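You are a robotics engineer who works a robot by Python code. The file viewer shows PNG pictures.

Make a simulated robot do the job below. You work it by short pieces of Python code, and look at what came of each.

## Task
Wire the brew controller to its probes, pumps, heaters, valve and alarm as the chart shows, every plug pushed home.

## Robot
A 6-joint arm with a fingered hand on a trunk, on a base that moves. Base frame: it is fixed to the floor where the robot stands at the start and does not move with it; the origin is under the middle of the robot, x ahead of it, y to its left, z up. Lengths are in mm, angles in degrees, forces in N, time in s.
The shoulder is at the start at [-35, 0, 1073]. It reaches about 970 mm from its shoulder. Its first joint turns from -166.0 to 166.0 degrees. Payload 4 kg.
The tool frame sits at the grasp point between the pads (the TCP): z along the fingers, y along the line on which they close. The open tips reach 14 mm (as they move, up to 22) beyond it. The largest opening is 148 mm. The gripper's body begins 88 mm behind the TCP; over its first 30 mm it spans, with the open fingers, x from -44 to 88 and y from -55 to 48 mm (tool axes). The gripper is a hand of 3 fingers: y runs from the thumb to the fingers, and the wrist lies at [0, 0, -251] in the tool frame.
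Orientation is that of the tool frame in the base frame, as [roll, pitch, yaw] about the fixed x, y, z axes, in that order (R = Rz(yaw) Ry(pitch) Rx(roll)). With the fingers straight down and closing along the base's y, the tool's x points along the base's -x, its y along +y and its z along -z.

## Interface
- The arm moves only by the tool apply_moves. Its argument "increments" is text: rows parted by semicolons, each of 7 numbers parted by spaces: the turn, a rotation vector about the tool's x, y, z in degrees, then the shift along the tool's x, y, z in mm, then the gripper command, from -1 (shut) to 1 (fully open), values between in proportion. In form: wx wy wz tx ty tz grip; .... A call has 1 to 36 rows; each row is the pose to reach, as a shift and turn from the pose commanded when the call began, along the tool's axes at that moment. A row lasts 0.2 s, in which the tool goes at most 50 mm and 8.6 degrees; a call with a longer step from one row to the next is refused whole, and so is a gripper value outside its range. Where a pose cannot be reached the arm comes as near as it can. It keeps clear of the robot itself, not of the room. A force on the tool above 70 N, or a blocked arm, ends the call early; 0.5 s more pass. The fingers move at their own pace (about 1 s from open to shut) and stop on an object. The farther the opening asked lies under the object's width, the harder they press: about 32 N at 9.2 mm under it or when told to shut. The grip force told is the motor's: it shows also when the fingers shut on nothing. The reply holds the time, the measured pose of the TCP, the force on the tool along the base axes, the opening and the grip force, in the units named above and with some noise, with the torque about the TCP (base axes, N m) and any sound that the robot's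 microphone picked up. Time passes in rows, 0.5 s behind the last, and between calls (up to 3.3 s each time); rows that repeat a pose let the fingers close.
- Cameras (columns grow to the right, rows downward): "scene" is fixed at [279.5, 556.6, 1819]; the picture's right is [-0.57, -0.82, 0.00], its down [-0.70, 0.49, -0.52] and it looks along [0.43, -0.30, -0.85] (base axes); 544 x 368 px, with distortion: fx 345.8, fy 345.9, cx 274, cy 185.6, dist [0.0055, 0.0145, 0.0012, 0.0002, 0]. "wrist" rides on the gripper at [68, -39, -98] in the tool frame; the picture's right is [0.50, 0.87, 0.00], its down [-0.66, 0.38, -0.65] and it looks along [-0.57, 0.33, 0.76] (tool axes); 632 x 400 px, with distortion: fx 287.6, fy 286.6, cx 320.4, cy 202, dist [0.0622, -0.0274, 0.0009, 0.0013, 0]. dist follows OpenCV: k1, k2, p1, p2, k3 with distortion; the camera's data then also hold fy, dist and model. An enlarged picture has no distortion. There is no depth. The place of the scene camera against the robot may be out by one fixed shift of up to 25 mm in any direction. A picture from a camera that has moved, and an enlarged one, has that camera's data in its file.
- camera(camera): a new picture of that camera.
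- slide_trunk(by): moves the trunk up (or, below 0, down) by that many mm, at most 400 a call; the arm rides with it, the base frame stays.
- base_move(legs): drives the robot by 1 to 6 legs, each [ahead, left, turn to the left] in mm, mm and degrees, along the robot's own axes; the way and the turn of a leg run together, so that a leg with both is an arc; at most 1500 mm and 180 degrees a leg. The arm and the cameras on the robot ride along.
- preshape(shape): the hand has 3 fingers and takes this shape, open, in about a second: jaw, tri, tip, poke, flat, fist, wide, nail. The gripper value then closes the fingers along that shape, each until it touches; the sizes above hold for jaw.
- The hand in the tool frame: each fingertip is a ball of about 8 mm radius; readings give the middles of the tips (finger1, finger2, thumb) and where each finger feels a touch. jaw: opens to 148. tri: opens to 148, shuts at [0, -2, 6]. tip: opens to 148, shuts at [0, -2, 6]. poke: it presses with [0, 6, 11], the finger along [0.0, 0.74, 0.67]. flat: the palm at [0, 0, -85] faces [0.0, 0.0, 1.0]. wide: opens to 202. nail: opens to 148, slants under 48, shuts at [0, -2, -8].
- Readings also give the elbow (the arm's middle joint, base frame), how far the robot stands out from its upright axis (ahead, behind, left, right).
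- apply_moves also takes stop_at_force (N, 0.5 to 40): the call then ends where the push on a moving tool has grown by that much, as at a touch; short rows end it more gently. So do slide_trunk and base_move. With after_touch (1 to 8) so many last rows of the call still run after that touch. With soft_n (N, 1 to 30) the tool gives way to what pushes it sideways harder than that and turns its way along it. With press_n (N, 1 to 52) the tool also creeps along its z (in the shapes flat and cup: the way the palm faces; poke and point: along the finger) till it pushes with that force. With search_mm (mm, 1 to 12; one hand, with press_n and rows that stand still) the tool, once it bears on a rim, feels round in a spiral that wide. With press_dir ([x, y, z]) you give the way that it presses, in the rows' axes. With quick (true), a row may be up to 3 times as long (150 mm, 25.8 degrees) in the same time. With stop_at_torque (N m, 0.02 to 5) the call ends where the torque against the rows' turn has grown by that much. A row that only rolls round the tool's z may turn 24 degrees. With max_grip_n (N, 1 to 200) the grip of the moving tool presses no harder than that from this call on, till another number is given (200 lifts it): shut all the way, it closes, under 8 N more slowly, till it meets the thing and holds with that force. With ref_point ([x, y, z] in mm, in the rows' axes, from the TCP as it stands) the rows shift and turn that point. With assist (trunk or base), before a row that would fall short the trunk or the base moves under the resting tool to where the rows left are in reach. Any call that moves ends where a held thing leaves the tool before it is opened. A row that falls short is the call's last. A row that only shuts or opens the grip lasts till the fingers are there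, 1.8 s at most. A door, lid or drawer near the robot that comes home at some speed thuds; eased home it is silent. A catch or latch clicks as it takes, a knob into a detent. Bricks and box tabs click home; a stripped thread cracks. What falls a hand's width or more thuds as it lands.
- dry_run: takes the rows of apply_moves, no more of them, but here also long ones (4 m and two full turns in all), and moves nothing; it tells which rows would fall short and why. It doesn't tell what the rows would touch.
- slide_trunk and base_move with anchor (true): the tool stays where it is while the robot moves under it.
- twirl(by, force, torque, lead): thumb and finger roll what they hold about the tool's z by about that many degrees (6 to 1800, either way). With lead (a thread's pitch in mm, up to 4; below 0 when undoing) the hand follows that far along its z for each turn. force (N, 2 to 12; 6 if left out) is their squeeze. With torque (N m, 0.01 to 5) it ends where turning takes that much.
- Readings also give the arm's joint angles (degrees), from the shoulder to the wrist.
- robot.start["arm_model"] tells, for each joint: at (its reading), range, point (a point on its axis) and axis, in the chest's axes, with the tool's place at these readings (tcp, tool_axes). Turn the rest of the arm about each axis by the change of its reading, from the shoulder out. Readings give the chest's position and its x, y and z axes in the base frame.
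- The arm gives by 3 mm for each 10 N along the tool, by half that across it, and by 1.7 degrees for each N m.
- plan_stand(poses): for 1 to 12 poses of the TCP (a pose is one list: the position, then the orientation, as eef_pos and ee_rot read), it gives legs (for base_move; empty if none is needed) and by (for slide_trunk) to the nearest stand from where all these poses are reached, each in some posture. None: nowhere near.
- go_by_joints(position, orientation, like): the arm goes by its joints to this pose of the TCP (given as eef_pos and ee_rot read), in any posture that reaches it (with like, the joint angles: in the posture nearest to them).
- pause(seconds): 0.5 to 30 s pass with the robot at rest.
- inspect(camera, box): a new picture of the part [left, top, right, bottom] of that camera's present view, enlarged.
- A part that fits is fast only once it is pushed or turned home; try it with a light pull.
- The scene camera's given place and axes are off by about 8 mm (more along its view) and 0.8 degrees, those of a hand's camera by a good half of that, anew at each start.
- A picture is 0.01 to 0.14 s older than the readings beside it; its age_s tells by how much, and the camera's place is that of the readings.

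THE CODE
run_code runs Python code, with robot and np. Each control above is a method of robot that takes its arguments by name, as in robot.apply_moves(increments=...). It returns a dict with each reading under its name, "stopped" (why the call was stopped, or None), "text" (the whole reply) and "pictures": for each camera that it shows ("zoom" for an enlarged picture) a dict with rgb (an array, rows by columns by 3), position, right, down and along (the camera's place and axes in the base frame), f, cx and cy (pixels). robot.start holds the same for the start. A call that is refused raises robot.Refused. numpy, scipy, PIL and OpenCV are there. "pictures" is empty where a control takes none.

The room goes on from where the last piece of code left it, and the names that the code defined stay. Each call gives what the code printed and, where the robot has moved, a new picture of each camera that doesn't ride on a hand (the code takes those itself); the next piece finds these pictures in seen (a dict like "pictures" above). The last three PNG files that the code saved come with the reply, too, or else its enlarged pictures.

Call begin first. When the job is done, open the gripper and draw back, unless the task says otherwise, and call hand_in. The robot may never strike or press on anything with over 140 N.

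Request:
begin()

```text
The code runs in /workdir/runs/start0.
t: 0.0
eef_pos: [342.9, 43.7, 1153.6]
ee_rot: [-180.0, 0.0, -180.0]
ft_force: [0.4, 0.7, -0.7]
torque: [-0.01, -0.03, 0.05]
grip_width: 147.9
grip_force: 0.1
shape: jaw
fingertips: [[71.4, 41.3, 5.8], [-71.2, 40.6, 6.4], [0.3, -81.7, 4.8]]
joint angles: [-8.0, -10.1, 0.0, 103.8, -1.4, 76.6, -81.8]
elbow: [1.0, -5.8, 1447.2]
trunk travel left (down, up): [-225.0, 92.0]
robot x, y, heading: [0.6, -1.6, -0.0]
stands out: [425.0, 302.0, 346.0, 260.0]
chest position: [-65.2, -0.4, 1077.1]
chest axes: [[0.9857, 0.0, -0.1686], [0.0, 1.0, 0.0], [0.1686, 0.0, 0.9857]]
at 0 s; pictures: scene
```

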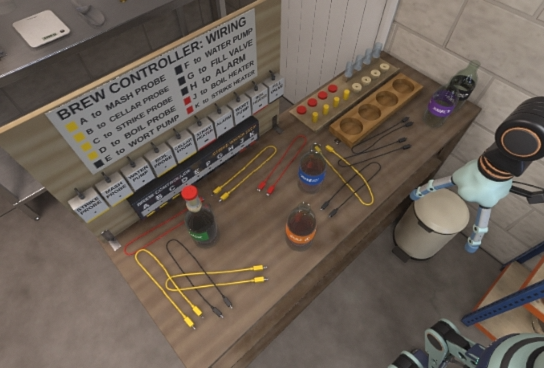

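```python
from PIL import Image
import cv2, os
print({k:(v if k not in('pictures',) else list(v)) for k,v in robot.start.items()})
def save(p,name,scale=1):
    im=Image.fromarray(p['rgb'].astype(np.uint8))
    if scale!=1: im=im.resize((int(im.width*scale),int(im.height*scale)),Image.LANCZOS)
    im.save(name)
r=robot.inspect(camera='scene',box=[40,0,300,180]); save(r['pictures']['zoom'],'a.png'); print(r['text'])
r=robot.inspect(camera='scene',box=[60,70,300,240]); save(r['pictures']['zoom'],'b.png')
r=robot.camera(camera='wrist'); save(r['pictures']['wrist'],'c.png',1.5); print(r['text']); print({k:v for k,v in r['pictures']['wrist'].items() if k!='rgb'})
```

```text
{'stopped': None, 'text': 't: 0.0\neef_pos: [342.9, 43.7, 1153.6]\nee_rot: [-180.0, 0.0, -180.0]\nft_force: [0.4, 0.7, -0.7]\ntorque: [-0.01, -0.03, 0.05]\ngrip_width: 147.9\ngrip_force: 0.1\nshape: jaw\nfingertips: [[71.4, 41.3, 5.8], [-71.2, 40.6, 6.4], [0.3, -81.7, 4.8]]\njoint angles: [-8.0, -10.1, 0.0, 103.8, -1.4, 76.6, -81.8]\nelbow: [1.0, -5.8, 1447.2]\ntrunk travel left (down, up): [-225.0, 92.0]\nrobot x, y, heading: [0.6, -1.6, -0.0]\nstands out: [425.0, 302.0, 346.0, 260.0]\nchest position: [-65.2, -0.4, 1077.1]\nchest axes: [[0.9857, 0.0, -0.1686], [0.0, 1.0, 0.0], [0.1686, 0.0, 0.9857]]', 't': 0.0, 'eef_pos': [342.9, 43.7, 1153.6], 'ee_rot': [-180.0, 0.0, -180.0], 'ft_force': [0.4, 0.7, -0.7], 'torque': [-0.01, -0.03, 0.05], 'grip_width': 147.9, 'grip_force': 0.1, 'shape': 'jaw', 'fingertips': [[71.4, 41.3, 5.8], [-71.2, 40.6, 6.4], [0.3, -81.7, 4.8]], 'joint angles': [-8.0, -10.1, 0.0, 103.8, -1.4, 76.6, -81.8], 'elbow': [1.0, -5.8, 1447.2], 'trunk travel left (down, up)': [-225.0, 92.0], 'robot x, y, heading': [0.6, -1.6, -0.0], 'stands out': [425.0, 302.0, 346.0, 260.0], 'chest position':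 [-65.2, -0.4, 1077.1], 'chest axes': [[0.9857, 0.0, -0.1686], [0.0, 1.0, 0.0], [0.1686, 0.0, 0.9857]], 'pictures': ['scene', 'wrist'], 'arm_model': {'at': [-7.98, -10.07, 0.0, 103.84, -1.38, 76.62, -81.82], 'range': [[-164.0, 164.0], [-84.0, 118.0], [0.0, 0.0], [2.0, 147.0], [-164.0, 164.0], [-115.0, 115.0], [-172.0, 172.0]], 'point': [[30.0, 0.0, -167.5], [30.0, 0.0, 0.0], [10.6, -2.7, 110.6], [2.3, -3.9, 375.3], [114.0, 11.8, 406.0], [346.2, 44.3, 390.5], [358.0, 44.3, 321.5]], 'axis': [[0.0, 0.0, -1.0], [-0.1388, 0.9903, 0.0], [0.0, 0.0, 0.0], [-0.1388, 0.9903, 0.0], [0.9882, 0.1385, -0.0657], [-0.1403, 0.9898, -0.024], [0.1686, 0.0, -0.9857]], 'slides': [False, False, False, False, False, False, False], 'tcp': [388.5, 44.3, 143.4], 'tool_axes': [[-0.9857, 0.0, -0.1686], [0.0, 1.0, 0.0], [0.1686, 0.0, -0.9857]]}}
2.06 times; it has an f, cx and cy of its own
taken
{'position': array([ 275.1,    5.3, 1251. ]), 'right': array([-4.996e-01,  8.662e-01, -6.000e-04]), 'down': array([0.6551, 0.3784, 0.6539]), 'along': array([ 0.5667,  0.3263, -0.7565]), 'f': 287.6, 'cx': 320.4, 'cy': 202.0, 'fy': 286.6, 'dist': array([ 0.0622, -0.0274,  0.0009,  0.0013,  0.    ]), 'model': 'radial', 'age_s': 0.024}
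at 0 s; pictures: a.png, b.png, c.png
```

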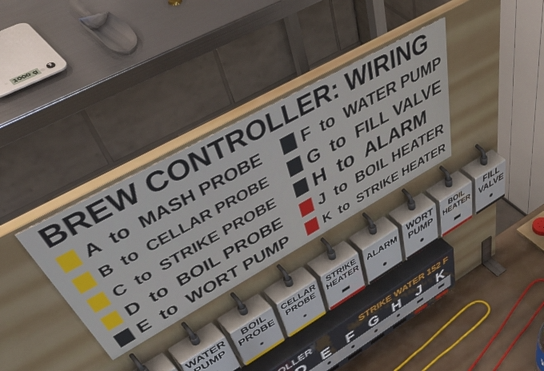

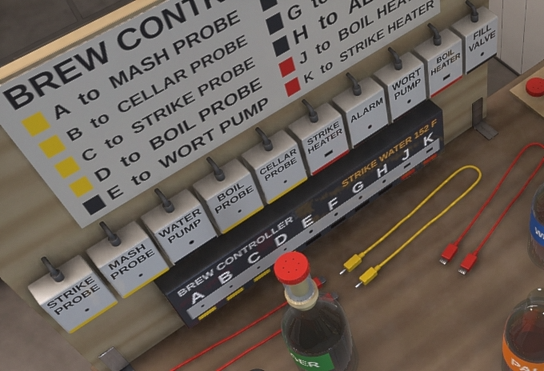

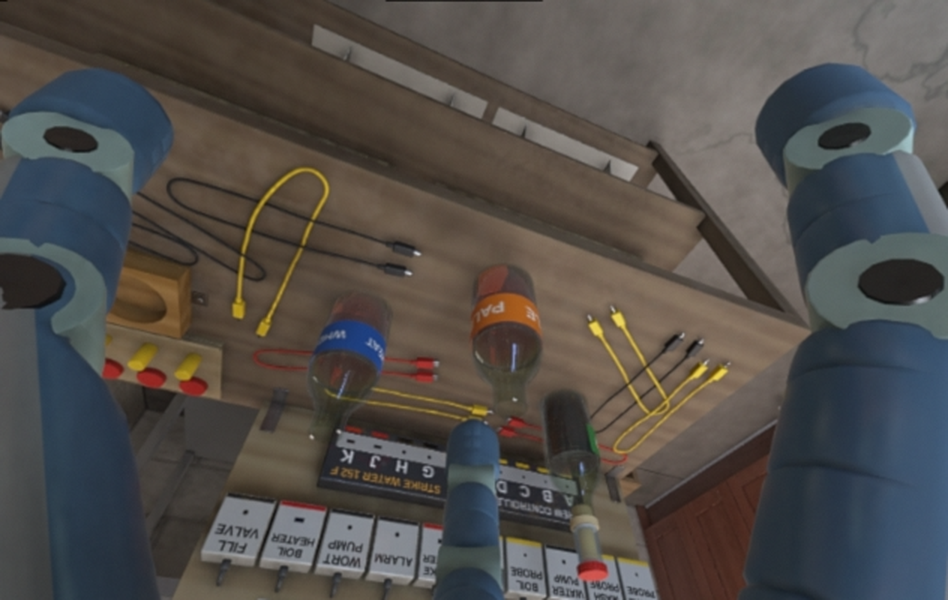

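```python
def zoom(cam,box,name,scale=2):
    r=robot.inspect(camera=cam,box=box); p=r['pictures']['zoom']; save(p,name,scale); return p
zoom('scene',[100,180,290,340],'a.png')
zoom('scene',[200,100,430,260],'b.png')
zoom('scene',[60,140,200,260],'c.png')
```

```text
at 0 s; pictures: a.png, b.png, c.png
```

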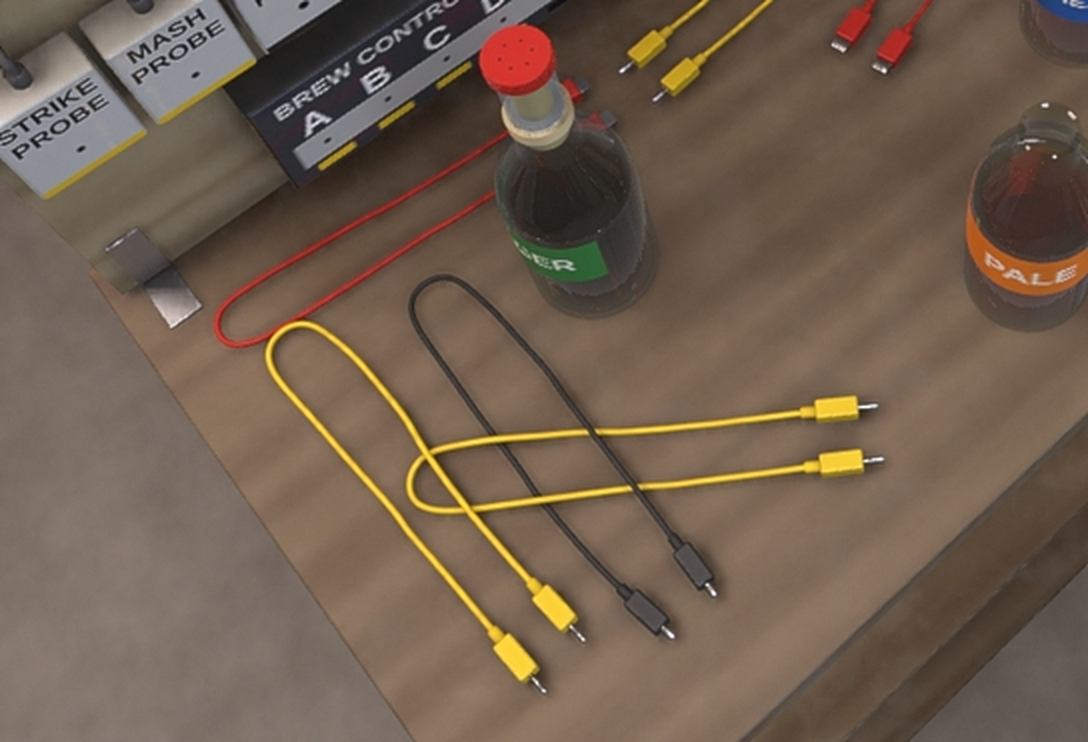

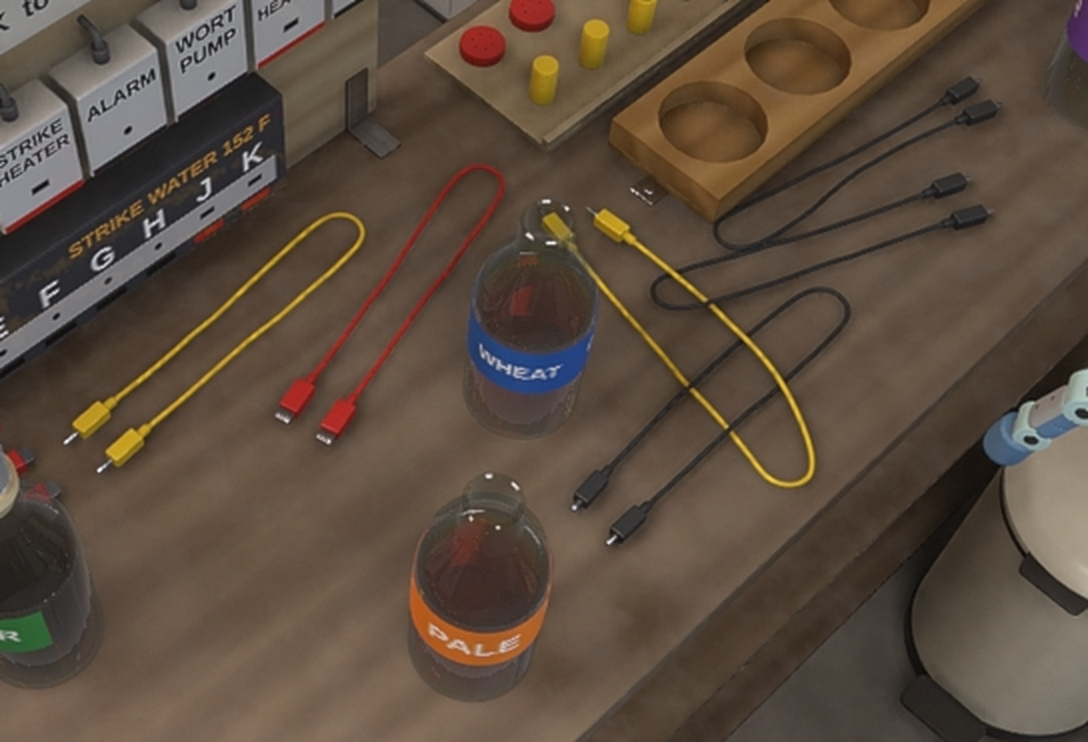

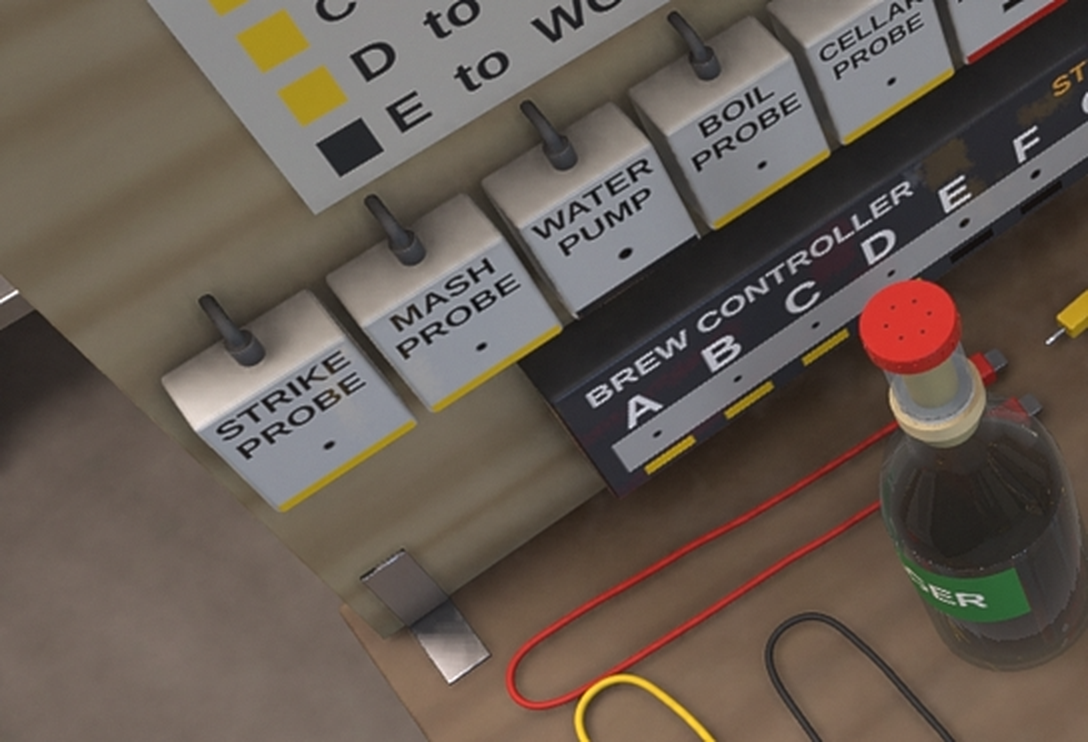

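```python
from scipy.spatial.transform import Rotation as Rot
np.set_printoptions(precision=2,suppress=True,linewidth=160)
def camR(p): # columns: right, down, along
    M=np.array([p['right'],p['down'],p['along']],float).T
    U,_,Vt=np.linalg.svd(M); return U@Vt
def Kof(p): return np.array([[p['f'],0,p['cx']],[0,p.get('fy',p['f']),p['cy']],[0,0,1]],float)
def Dof(p): return np.array(p.get('dist',np.zeros(5)),float) if p.get('dist',None) is not None else np.zeros(5)
def ray(p,uv):
    n=cv2.undistortPoints(np.array(uv,float).reshape(-1,1,2),Kof(p),Dof(p)).reshape(2)
    d=camR(p)@np.array([n[0],n[1],1.]); return np.array(p['position'],float),d/np.linalg.norm(d)
def proj(p,X):
    X=np.atleast_2d(np.array(X,float)); Xc=(X-np.array(p['position']))@camR(p)
    uv,_=cv2.projectPoints(Xc.reshape(-1,1,3),np.zeros(3),np.zeros(3),Kof(p),Dof(p)); return uv.reshape(-1,2)
def tri(rays):
    A=np.zeros((3,3));b=np.zeros(3)
    for o,d in rays:
        P=np.eye(3)-np.outer(d,d);A+=P;b+=P@o
    X=np.linalg.solve(A,b); return X,[round(float(np.linalg.norm(np.cross(X-o,d))),2) for o,d in rays]
def onz(p,uv,z):
    o,d=ray(p,uv); return o+d*(z-o[2])/d[2]
S0=robot.start['pictures']['scene']; W0=robot.start['pictures']['wrist']
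print({k:v for k,v in S0.items() if k!='rgb'})
pairs={'yelA':((267,267),(613/1.5,309/1.5)),'yelB':((268,280),(590/1.5,317/1.5)),
'blk1':((322,209),(413/1.5,273/1.5)),'blk2':((330,217),(421/1.5,254/1.5)),
'redcap':((189,192),(592/1.5,571/1.5)),'corner':((190,375),(808/1.5,327/1.5)),
'fill':((276,96),(236/1.5,518/1.5)),'K':((254,138),(351/1.5,441/1.5))}
for k,(a,b) in pairs.items(): print(k,*tri([ray(S0,a),ray(W0,b)]))
save(S0,'a.png',2.5)
```

```text
{'position': array([ 279.5,  556.6, 1819. ]), 'right': array([-0.57, -0.82,  0.  ]), 'down': array([-0.7 ,  0.49, -0.52]), 'along': array([ 0.43, -0.3 , -0.85]), 'f': 345.8, 'cx': 274.0, 'cy': 185.6, 'fy': 345.9, 'dist': array([0.01, 0.01, 0.  , 0.  , 0.  ]), 'model': 'radial', 'age_s': 0.082}
yelA [559.18 381.43 778.35] [15.12, 15.12]
yelB [565.06 384.69 754.4 ] [20.57, 20.57]
blk1 [637.83 104.73 765.62] [0.07, 0.07]
blk2 [599.86 101.3  767.17] [1.82, 1.82]
redcap [ 785.88  475.34 1033.64] [1.03, 1.03]
corner [450.78 714.18 732.28] [7.74, 7.74]
fill [1008.67   32.27  967.24] [10.3, 10.3]
K [987.87 150.56 827.93] [0.59, 0.59]
at 0 s; pictures: a.png
```

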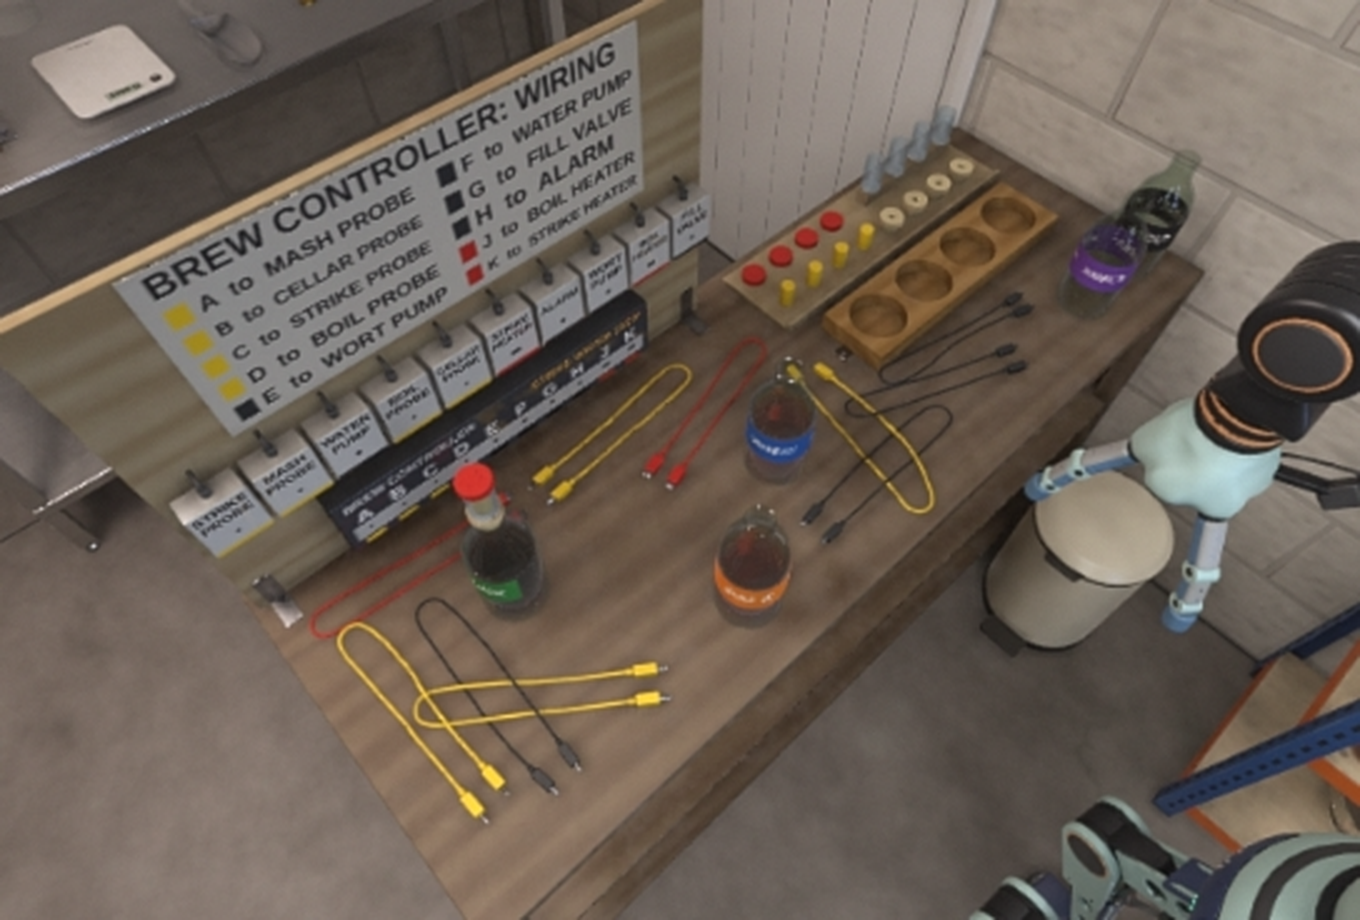

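```python
from PIL import ImageDraw
def topview(p,z,xr,yr,res=1.0,grid=100):
    xs=np.arange(xr[1],xr[0],-res); ys=np.arange(yr[1],yr[0],-res)
    Y,X=np.meshgrid(ys,xs); P=np.stack([X,Y,np.full_like(X,z)],-1).reshape(-1,3).astype(float)
    Xc=(P-np.array(p['position']))@camR(p)
    n=Xc[:,:2]/np.maximum(Xc[:,2:],1e-3); D=Dof(p); r2=(n**2).sum(1)
    rad=1+D[0]*r2+D[1]*r2**2
    xd=n[:,0]*rad+2*D[2]*n[:,0]*n[:,1]+D[3]*(r2+2*n[:,0]**2); yd=n[:,1]*rad+D[2]*(r2+2*n[:,1]**2)+2*D[3]*n[:,0]*n[:,1]
    K=Kof(p); u=K[0,0]*xd+K[0,2]; v=K[1,1]*yd+K[1,2]; bad=(Xc[:,2]<1)|(r2>3); u[bad]=-10
    im=cv2.remap(p['rgb'].astype(np.uint8),u.reshape(X.shape).astype(np.float32),v.reshape(X.shape).astype(np.float32),cv2.INTER_CUBIC)
    I=Image.fromarray(im); d=ImageDraw.Draw(I,'RGBA')
    if grid:
        for x in np.arange(np.ceil(xr[0]/grid)*grid,xr[1],grid):
            r=(xr[1]-x)/res; d.line([(0,r),(I.width,r)],fill=(255,255,255,50)); d.text((2,r),'%d'%x,fill=(255,255,0,255))
        for y in np.arange(np.ceil(yr[0]/grid)*grid,yr[1],grid):
            c=(yr[1]-y)/res; d.line([(c,0),(c,I.height)],fill=(255,255,255,50)); d.text((c+2,2),'%d'%y,fill=(0,255,255,255))
    return I
Z=robot.inspect(camera='scene',box=[60,40,500,368])['pictures']['zoom']
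topview(S0,762,(350,1200),(-650,850),1.0).save('a.png')
topview(W0,762,(350,1200),(-650,850),1.0).save('b.png')
```

```text
at 0 s; pictures: a.png, b.png
```

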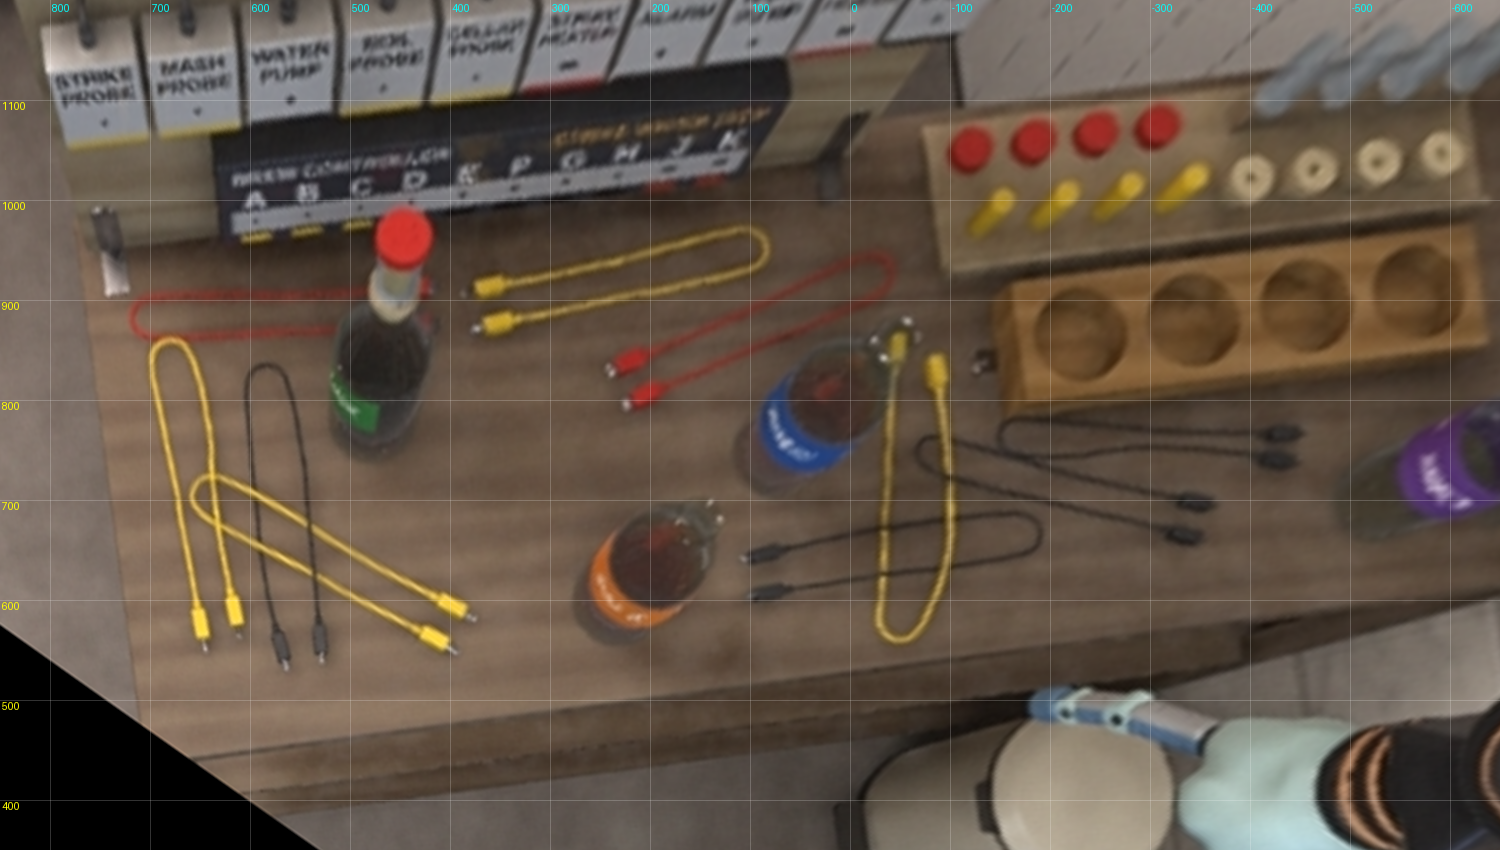

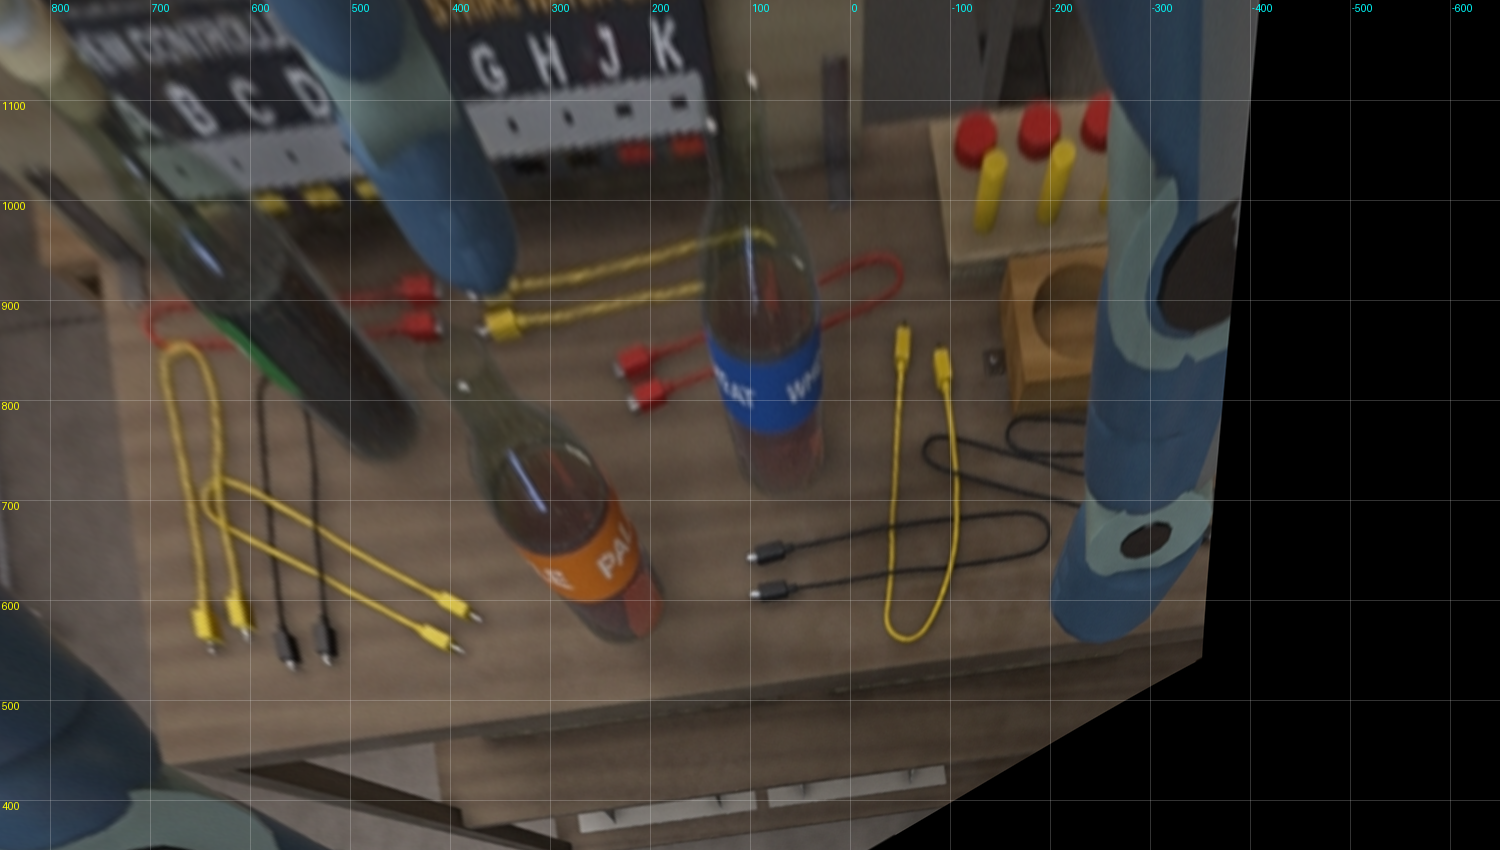

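```python
def hold(g,n=3,**k):
    return robot.apply_moves(increments=';'.join(['0 0 0 0 0 0 %.4f'%g]*n),**k)
for sh in ['jaw','tip','nail']:
    r=robot.preshape(shape=sh); print(sh,r['grip_width'],r['fingertips'])
    for g in [0,-0.4,-0.6,-0.7,-0.8,-1]:
        r=hold(g,2); print(' ',g,r['grip_width'],r['grip_force'],r['fingertips'])
        if g==-0.8:
            zoom('scene',[400,130,520,260],sh+'.png',1.5)
            globals()['w_'+sh]=robot.camera(camera='wrist')['pictures']['wrist']
print(r['text'])
```

```text
jaw 147.9 [[71.4, 41.3, 5.8], [-71.2, 40.6, 6.4], [0.3, -81.7, 4.8]]
  0 73.6 0.0 [[38.8, 22.0, 5.3], [-39.1, 21.4, 5.3], [0.1, -45.5, 6.5]]
  -0.4 43.0 0.1 [[26.5, 15.3, 6.1], [-25.7, 15.4, 6.0], [-0.7, -30.1, 6.1]]
  -0.6 28.6 0.0 [[18.3, 11.1, 5.5], [-17.6, 11.5, 5.1], [0.1, -21.9, 6.1]]
  -0.7 21.2 0.0 [[15.8, 9.4, 6.3], [-15.8, 9.2, 5.7], [0.5, -18.4, 5.9]]
  -0.8 14.6 0.1 [[11.9, 6.9, 5.0], [-12.1, 6.3, 4.6], [-0.3, -15.4, 6.8]]
  -1 0.2 31.6 [[4.7, 4.3, 4.4], [-6.0, 3.6, 5.0], [0.3, -3.8, 4.9]]
tip 138.1 [[62.9, 37.1, 9.0], [-63.3, 36.8, 9.5], [0.2, -75.8, 8.9]]
  0 73.4 0.1 [[39.6, 22.0, 6.2], [-38.4, 21.3, 6.1], [0.0, -45.3, 6.0]]
  -0.4 43.6 0.0 [[25.1, 15.3, 6.1], [-25.7, 14.9, 6.0], [-0.2, -29.4, 4.9]]
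  -0.6 29.6 0.1 [[19.0, 10.6, 6.0], [-19.6, 10.5, 6.3], [0.1, -22.8, 6.2]]
  -0.7 23.0 0.1 [[15.8, 8.4, 5.3], [-15.8, 9.2, 5.1], [0.1, -19.4, 6.1]]
  -0.8 15.0 0.0 [[12.7, 7.2, 5.2], [-11.2, 7.1, 4.8], [-0.3, -15.4, 5.8]]
  -1 0.0 31.9 [[4.9, 4.4, 5.0], [-5.0, 4.0, 4.5], [-0.7, -4.7, 6.0]]
nail 138.5 [[67.2, 38.2, 8.1], [-67.1, 38.3, 8.4], [0.5, -76.9, 7.4]]
  0 72.1 0.1 [[36.7, 20.5, 5.6], [-37.1, 21.1, 6.3], [0.1, -43.7, 5.8]]
  -0.4 46.6 0.0 [[25.5, 14.9, -8.0], [-26.1, 14.9, -7.6], [-0.7, -30.0, -7.9]]
  -0.6 28.2 0.1 [[19.1, 11.2, -7.7], [-18.7, 11.4, -7.7], [-0.3, -21.5, -8.9]]
  -0.7 20.3 0.0 [[15.3, 8.9, -7.8], [-15.6, 9.0, -8.2], [-0.4, -19.9, -8.3]]
  -0.8 14.1 0.0 [[12.8, 8.0, -7.6], [-12.8, 7.7, -7.5], [0.4, -15.0, -8.4]]
  -1 0.1 32.1 [[5.0, 3.2, -8.6], [-4.6, 3.0, -8.7], [-0.6, -6.1, -8.9]]
t: 26.7
eef_pos: [342.9, 43.7, 1153.6]
ee_rot: [-180.0, 0.0, -180.0]
ft_force: [0.0, -0.4, 0.1]
mean force: [0.34, 0.12, -0.09]
torque: [0.01, 0.01, -0.01]
grip_width: 0.1
grip_force: 32.1
shape: nail
fingertips: [[5.0, 3.2, -8.6], [-4.6, 3.0, -8.7], [-0.6, -6.1, -8.9]]
joint angles: [-8.0, -10.1, 0.0, 103.8, -1.4, 76.6, -81.8]
elbow: [1.0, -5.8, 1447.2]
joints allow a turn about the tool's z of: [250.0, -90.0]
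trunk travel left (down, up): [-225.0, 92.0]
robot x, y, heading: [0.6, -1.6, -0.0]
stands out: [400.0, 302.0, 346.0, 260.0]
chest position: [-65.2, -0.4, 1077.1]
chest axes: [[0.9857, 0.0, -0.1686], [0.0, 1.0, 0.0], [0.1686, 0.0, 0.9857]]
at 27 s; pictures: scene, jaw.png, tip.png, nail.png
```

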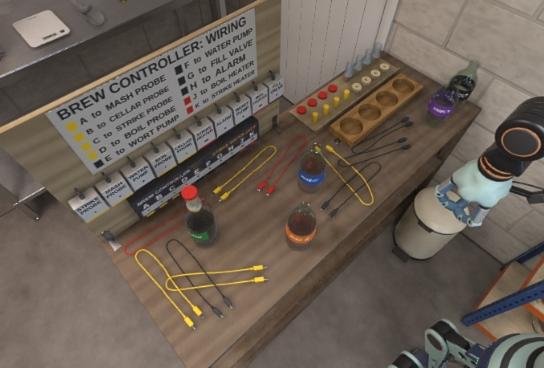

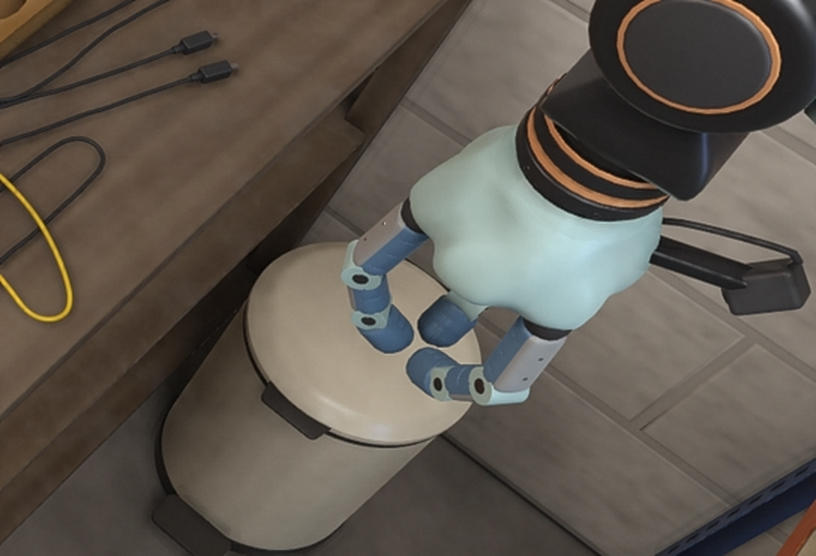

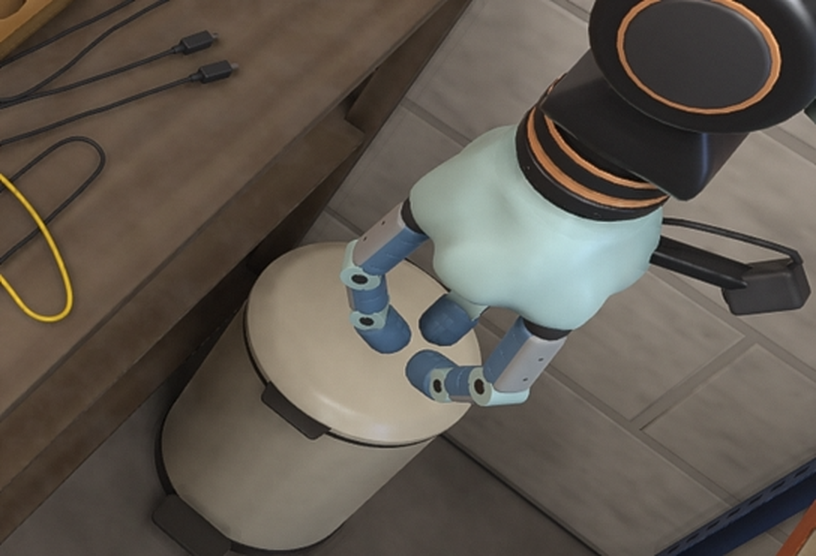

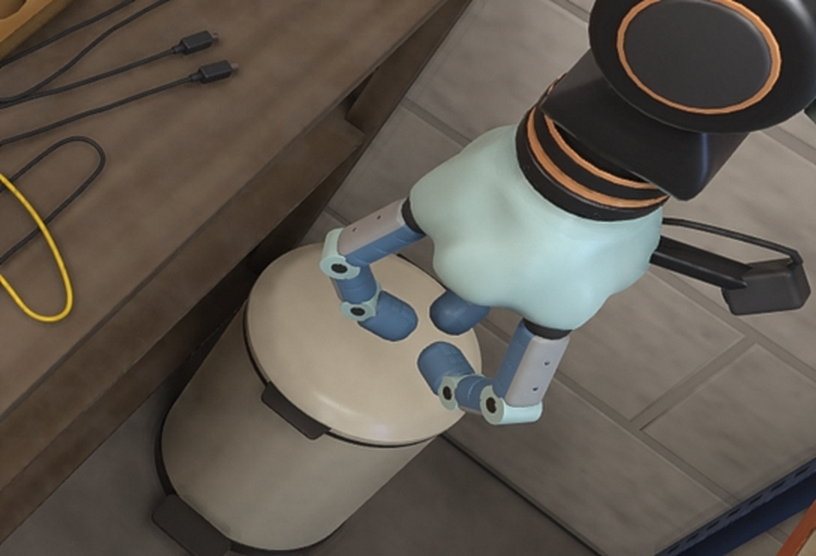

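```python
save(w_jaw,'a.png',2); save(w_nail,'b.png',2)
print(robot.start['arm_model'])
```

```text
{'at': [-7.98, -10.07, 0.0, 103.84, -1.38, 76.62, -81.82], 'range': [[-164.0, 164.0], [-84.0, 118.0], [0.0, 0.0], [2.0, 147.0], [-164.0, 164.0], [-115.0, 115.0], [-172.0, 172.0]], 'point': [[30.0, 0.0, -167.5], [30.0, 0.0, 0.0], [10.6, -2.7, 110.6], [2.3, -3.9, 375.3], [114.0, 11.8, 406.0], [346.2, 44.3, 390.5], [358.0, 44.3, 321.5]], 'axis': [[0.0, 0.0, -1.0], [-0.1388, 0.9903, 0.0], [0.0, 0.0, 0.0], [-0.1388, 0.9903, 0.0], [0.9882, 0.1385, -0.0657], [-0.1403, 0.9898, -0.024], [0.1686, 0.0, -0.9857]], 'slides': [False, False, False, False, False, False, False], 'tcp': [388.5, 44.3, 143.4], 'tool_axes': [[-0.9857, 0.0, -0.1686], [0.0, 1.0, 0.0], [0.1686, 0.0, -0.9857]]}
at 27 s; pictures: a.png, b.png
```

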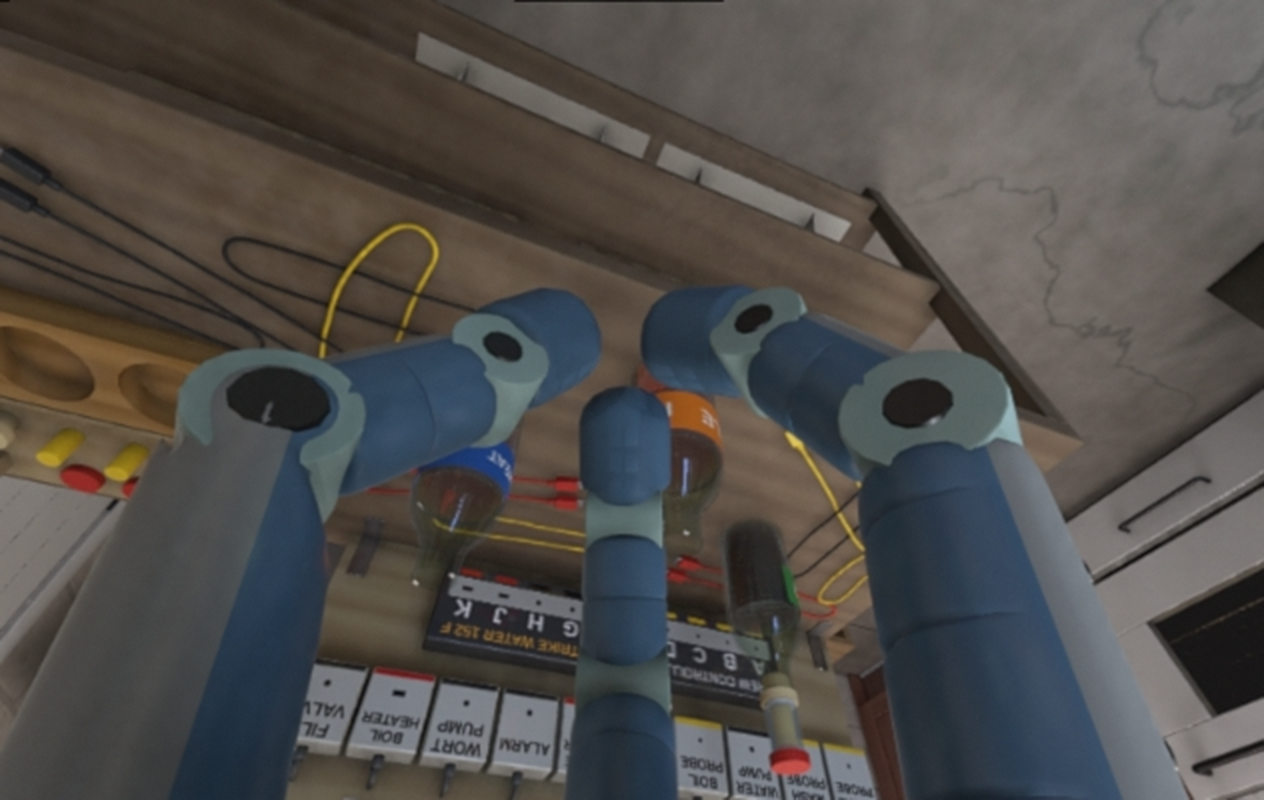

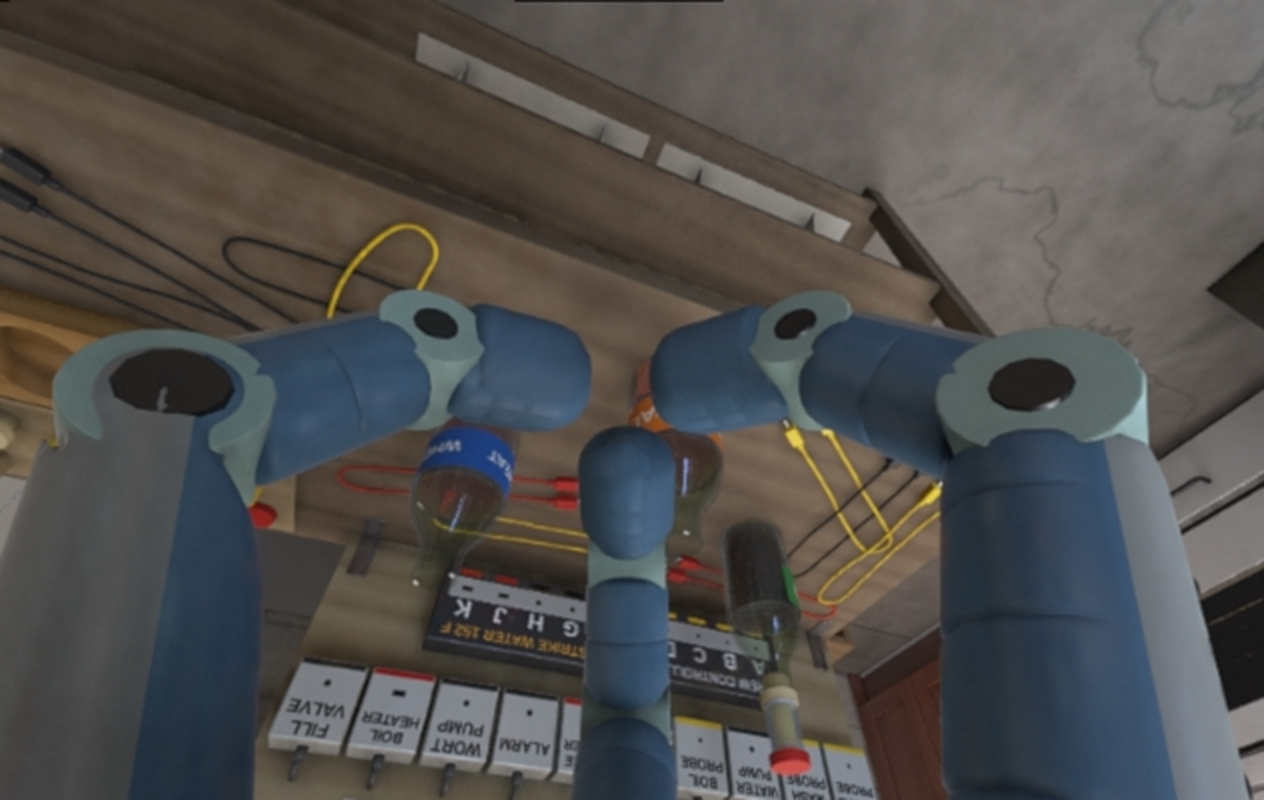

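```python
import time
ST={'r':None,'g':1.0}
def upd(r):
    if 'eef_pos' in r: ST['r']=r
    return r
def Rof(e): return Rot.from_euler('xyz',e,degrees=True).as_matrix()
def Eof(R): return Rot.from_matrix(R).as_euler('xyz',degrees=True)
def pose():
    r=ST['r']; return np.array(r['eef_pos'],float),Rof(r['ee_rot'])
def rotv(ax,deg): 
    ax=np.array(ax,float); return Rot.from_rotvec(ax/np.linalg.norm(ax)*np.radians(deg)).as_matrix()
Rx=lambda a:rotv([1,0,0],a); Ry=lambda a:rotv([0,1,0],a); Rz=lambda a:rotv([0,0,1],a)
def gval(w): return float(np.clip(w/74.0-1,-1,1))
def rowstr(P0,R0,poses):
    out=[]
    for P,R,g in poses:
        w=np.degrees(Rot.from_matrix(R0.T@R).as_rotvec()); t=R0.T@(P-P0)
        out.append('%.3f %.3f %.3f %.3f %.3f %.3f %.4f'%(*w,*t,g))
    return ';'.join(out)
def interp(P0,R0,P1,R1,g,step=40,astep=7,nmin=1):
    w=Rot.from_matrix(R0.T@R1).as_rotvec()
    n=int(max(nmin,np.ceil(np.linalg.norm(P1-P0)/step),np.ceil(np.degrees(np.linalg.norm(w))/astep)))
    return [(P0+(P1-P0)*i/n,R0@Rot.from_rotvec(w*i/n).as_matrix(),g) for i in range(1,n+1)]
def brief(r):
    s='t%.0f P%s E%s F%s w%.1f gf%.1f'%(r['t'],r['eef_pos'],r['ee_rot'],r.get('mean force',r['ft_force']),r['grip_width'],r['grip_force'])
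    if r['stopped']: s+=' STOP:'+str(r['stopped'])
    known=('t:','eef_pos','ee_rot','ft_force','mean force','torque','grip_','shape','fingertips','joint angles','elbow','joints allow','trunk travel','robot x','stands out','chest ')
    ex=[l for l in r['text'].split('\n') if not l.startswith(known)]
    return s+(' | '+' | '.join(ex) if ex else '')
def move(P=None,R=None,g=None,step=40,astep=7,nmin=1,hold_n=0,quiet=False,**k):
    P0,R0=pose(); P=P0 if P is None else np.array(P,float); R=R0 if R is None else R
    if g is None: g=ST['g']
    ST['g']=g
    L=interp(P0,R0,P,R,g,step,astep,nmin); L+= [L[-1]]*hold_n
    while L:
        P0,R0=pose(); r=upd(robot.apply_moves(increments=rowstr(P0,R0,L[:36]),**k)); L=L[36:]
        if r['stopped']: break
    if not quiet: print(brief(r))
    return r
def wpic(): return robot.camera(camera='wrist')['pictures']['wrist']
r=upd(robot.preshape(shape='jaw')); ST['g']=1.0
P0,R0=pose()
r=move(P0,Rz(75)@R0); print(r['text'],r.keys(),r['pictures'].keys())
save(wpic(),'a.png',1.5)
r=move(P0,Rz(135)@R0); 
save(wpic(),'b.png',1.5)
r=move(P0,R0)
for uv in [(410,258),(437,215),(455,330),(478,300)]: print(onz(S0,uv,0))
```

```text
t30 P[342.7, 43.3, 1153.6] E[179.9, -0.1, -105.1] F[-0.2, -0.4, -0.1] w147.2 gf0.1
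t: 30.4
eef_pos: [342.7, 43.3, 1153.6]
ee_rot: [179.9, -0.1, -105.1]
ft_force: [-0.2, -0.4, -0.1]
torque: [0.01, -0.01, -0.01]
grip_width: 147.2
grip_force: 0.1
shape: jaw
fingertips: [[70.9, 41.1, 6.0], [-70.6, 40.6, 6.0], [-0.1, -81.5, 5.7]]
joint angles: [-7.9, -10.0, 0.0, 103.8, -1.4, 76.8, -156.7]
elbow: [1.0, -5.8, 1447.2]
joints allow a turn about the tool's z of: [330.0, -10.0]
trunk travel left (down, up): [-225.0, 92.0]
robot x, y, heading: [0.6, -1.6, -0.0]
stands out: [432.0, 302.0, 346.0, 260.0]
chest position: [-65.1, -0.4, 1077.1]
chest axes: [[0.9857, 0.0, -0.1687], [0.0, 1.0, 0.0], [0.1687, 0.0, 0.9857]] dict_keys(['stopped', 'text', 't', 'eef_pos', 'ee_rot', 'ft_force', 'torque', 'grip_width', 'grip_force', 'shape', 'fingertips', 'joint angles', 'elbow', "joints allow a turn about the tool's z of", 'trunk travel left (down, up)', 'robot x, y, heading', 'stands out', 'chest position', 'chest axes', 'pictures']) dict_keys([])
t31 P[340.6, 45.4, 1152.9] E[-179.7, -0.4, -88.7] F[-0.7, -1.2, 0.4] w147.2 gf0.1 | out of reach, approached as far as the arm can: row 3 (row 3: joint 6 at its end (1 is at the shoulder); short by 2.0 mm and 4.0 degrees)
t35 P[344.1, 43.8, 1154.8] E[180.0, -0.2, 180.0] F[-0.3, -0.2, -0.4] w147.2 gf0.0
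[ 389.43 -426.58    0.  ]
[ 482.54 -750.26   -0.  ]
[   9.5  -334.46    0.  ]
[  37.14 -544.73    0.  ]
at 35 s; pictures: scene, a.png, b.png
```

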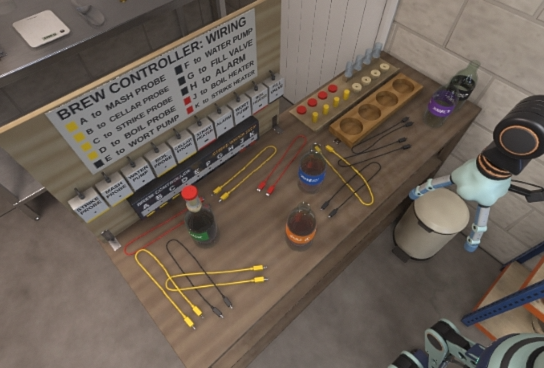

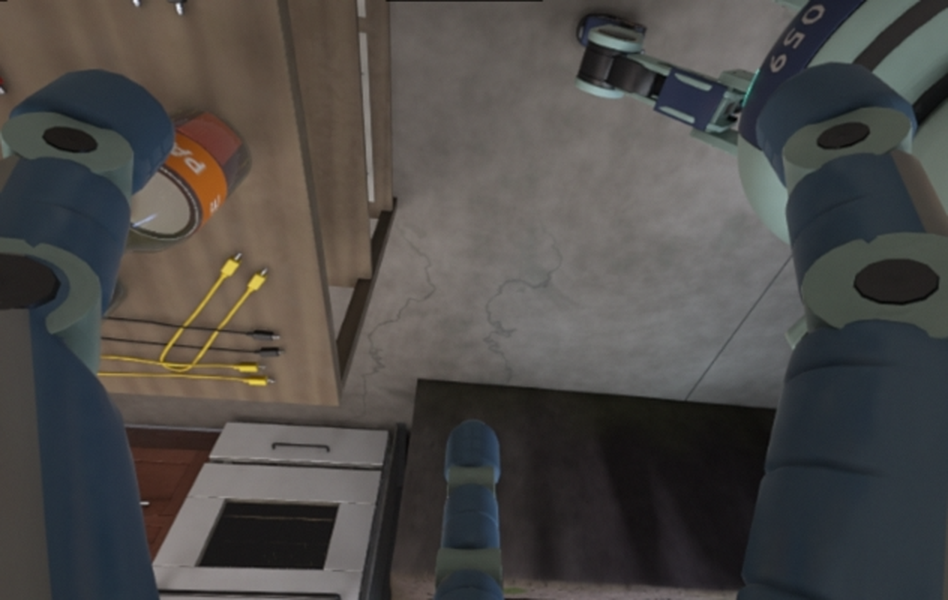

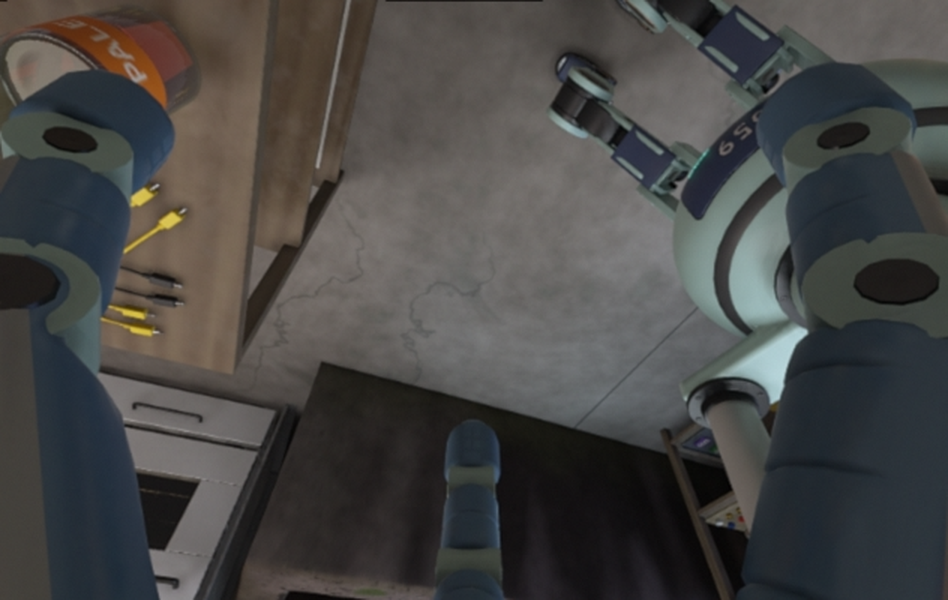

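```python
r=move([300,43,1230],R0)
r=upd(robot.base_move(legs=[[0,270,0],[0,0,6.9]])); print(r['text'])
r=upd(robot.slide_trunk(by=-80)); print(r['text'])
r=upd(robot.slide_trunk(by=80)); print(r['text'])
```

```text
t36 P[299.1, 44.4, 1230.2] E[-180.0, 0.1, -179.9] F[-0.9, 0.8, -0.4] w147.2 gf0.0
t: 39.2
eef_pos: [292.1, 348.3, 1229.9]
ee_rot: [-180.0, 0.0, -172.7]
ft_force: [0.7, 0.4, 0.1]
torque: [-0.04, 0.02, -0.03]
grip_width: 147.2
grip_force: 0.1
shape: jaw
fingertips: [[70.9, 41.1, 6.0], [-70.6, 40.6, 6.0], [-0.1, -81.5, 5.7]]
joint angles: [-9.8, -16.6, 0.0, 98.0, -1.6, 89.0, -80.4]
elbow: [-38.6, 247.6, 1447.7]
trunk travel left (down, up): [-225.0, 92.0]
robot x, y, heading: [-1.2, 261.5, 6.9]
stands out: [383.0, 302.0, 347.0, 260.0]
chest position: [-64.4, 257.4, 1078.6]
chest axes: [[0.9778, 0.1242, -0.1687], [-0.1261, 0.992, -0.0002], [0.1673, 0.0215, 0.9857]]
t: 40.7
eef_pos: [291.7, 347.0, 1150.0]
ee_rot: [-180.0, 0.0, -172.7]
ft_force: [0.0, -0.2, -0.3]
torque: [0.0, 0.01, 0.02]
grip_width: 147.2
grip_force: 0.0
shape: jaw
fingertips: [[70.9, 41.1, 6.0], [-70.6, 40.6, 6.0], [-0.1, -81.5, 5.7]]
joint angles: [-10.1, -17.9, 0.0, 98.1, -2.0, 88.6, -80.1]
elbow: [-38.2, 242.7, 1373.7]
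trunk travel left (down, up): [-145.0, 172.0]
robot x, y, heading: [-1.2, 261.5, 6.9]
stands out: [384.0, 316.0, 346.0, 260.0]
chest position: [-66.0, 255.7, 1002.7]
chest axes: [[0.9724, 0.1236, -0.1978], [-0.1261, 0.992, 0.0], [0.1963, 0.0249, 0.9802]]
t: 42.2
eef_pos: [291.6, 347.4, 1229.4]
ee_rot: [-180.0, 0.0, -172.7]
ft_force: [0.9, 0.7, 0.1]
torque: [0.0, -0.05, 0.01]
grip_width: 147.2
grip_force: 0.0
shape: jaw
fingertips: [[70.9, 41.1, 6.0], [-70.6, 40.6, 6.0], [-0.1, -81.5, 5.7]]
joint angles: [-9.7, -16.6, 0.0, 98.1, -1.6, 89.0, -80.4]
elbow: [-40.6, 246.6, 1450.0]
trunk travel left (down, up): [-225.0, 92.0]
robot x, y, heading: [-1.2, 261.5, 6.9]
stands out: [382.0, 303.0, 346.0, 260.0]
chest position: [-65.5, 257.6, 1077.4]
chest axes: [[0.9779, 0.1243, -0.1681], [-0.1261, 0.992, 0.0], [0.1668, 0.0212, 0.9858]]
at 42 s; pictures: scene
```

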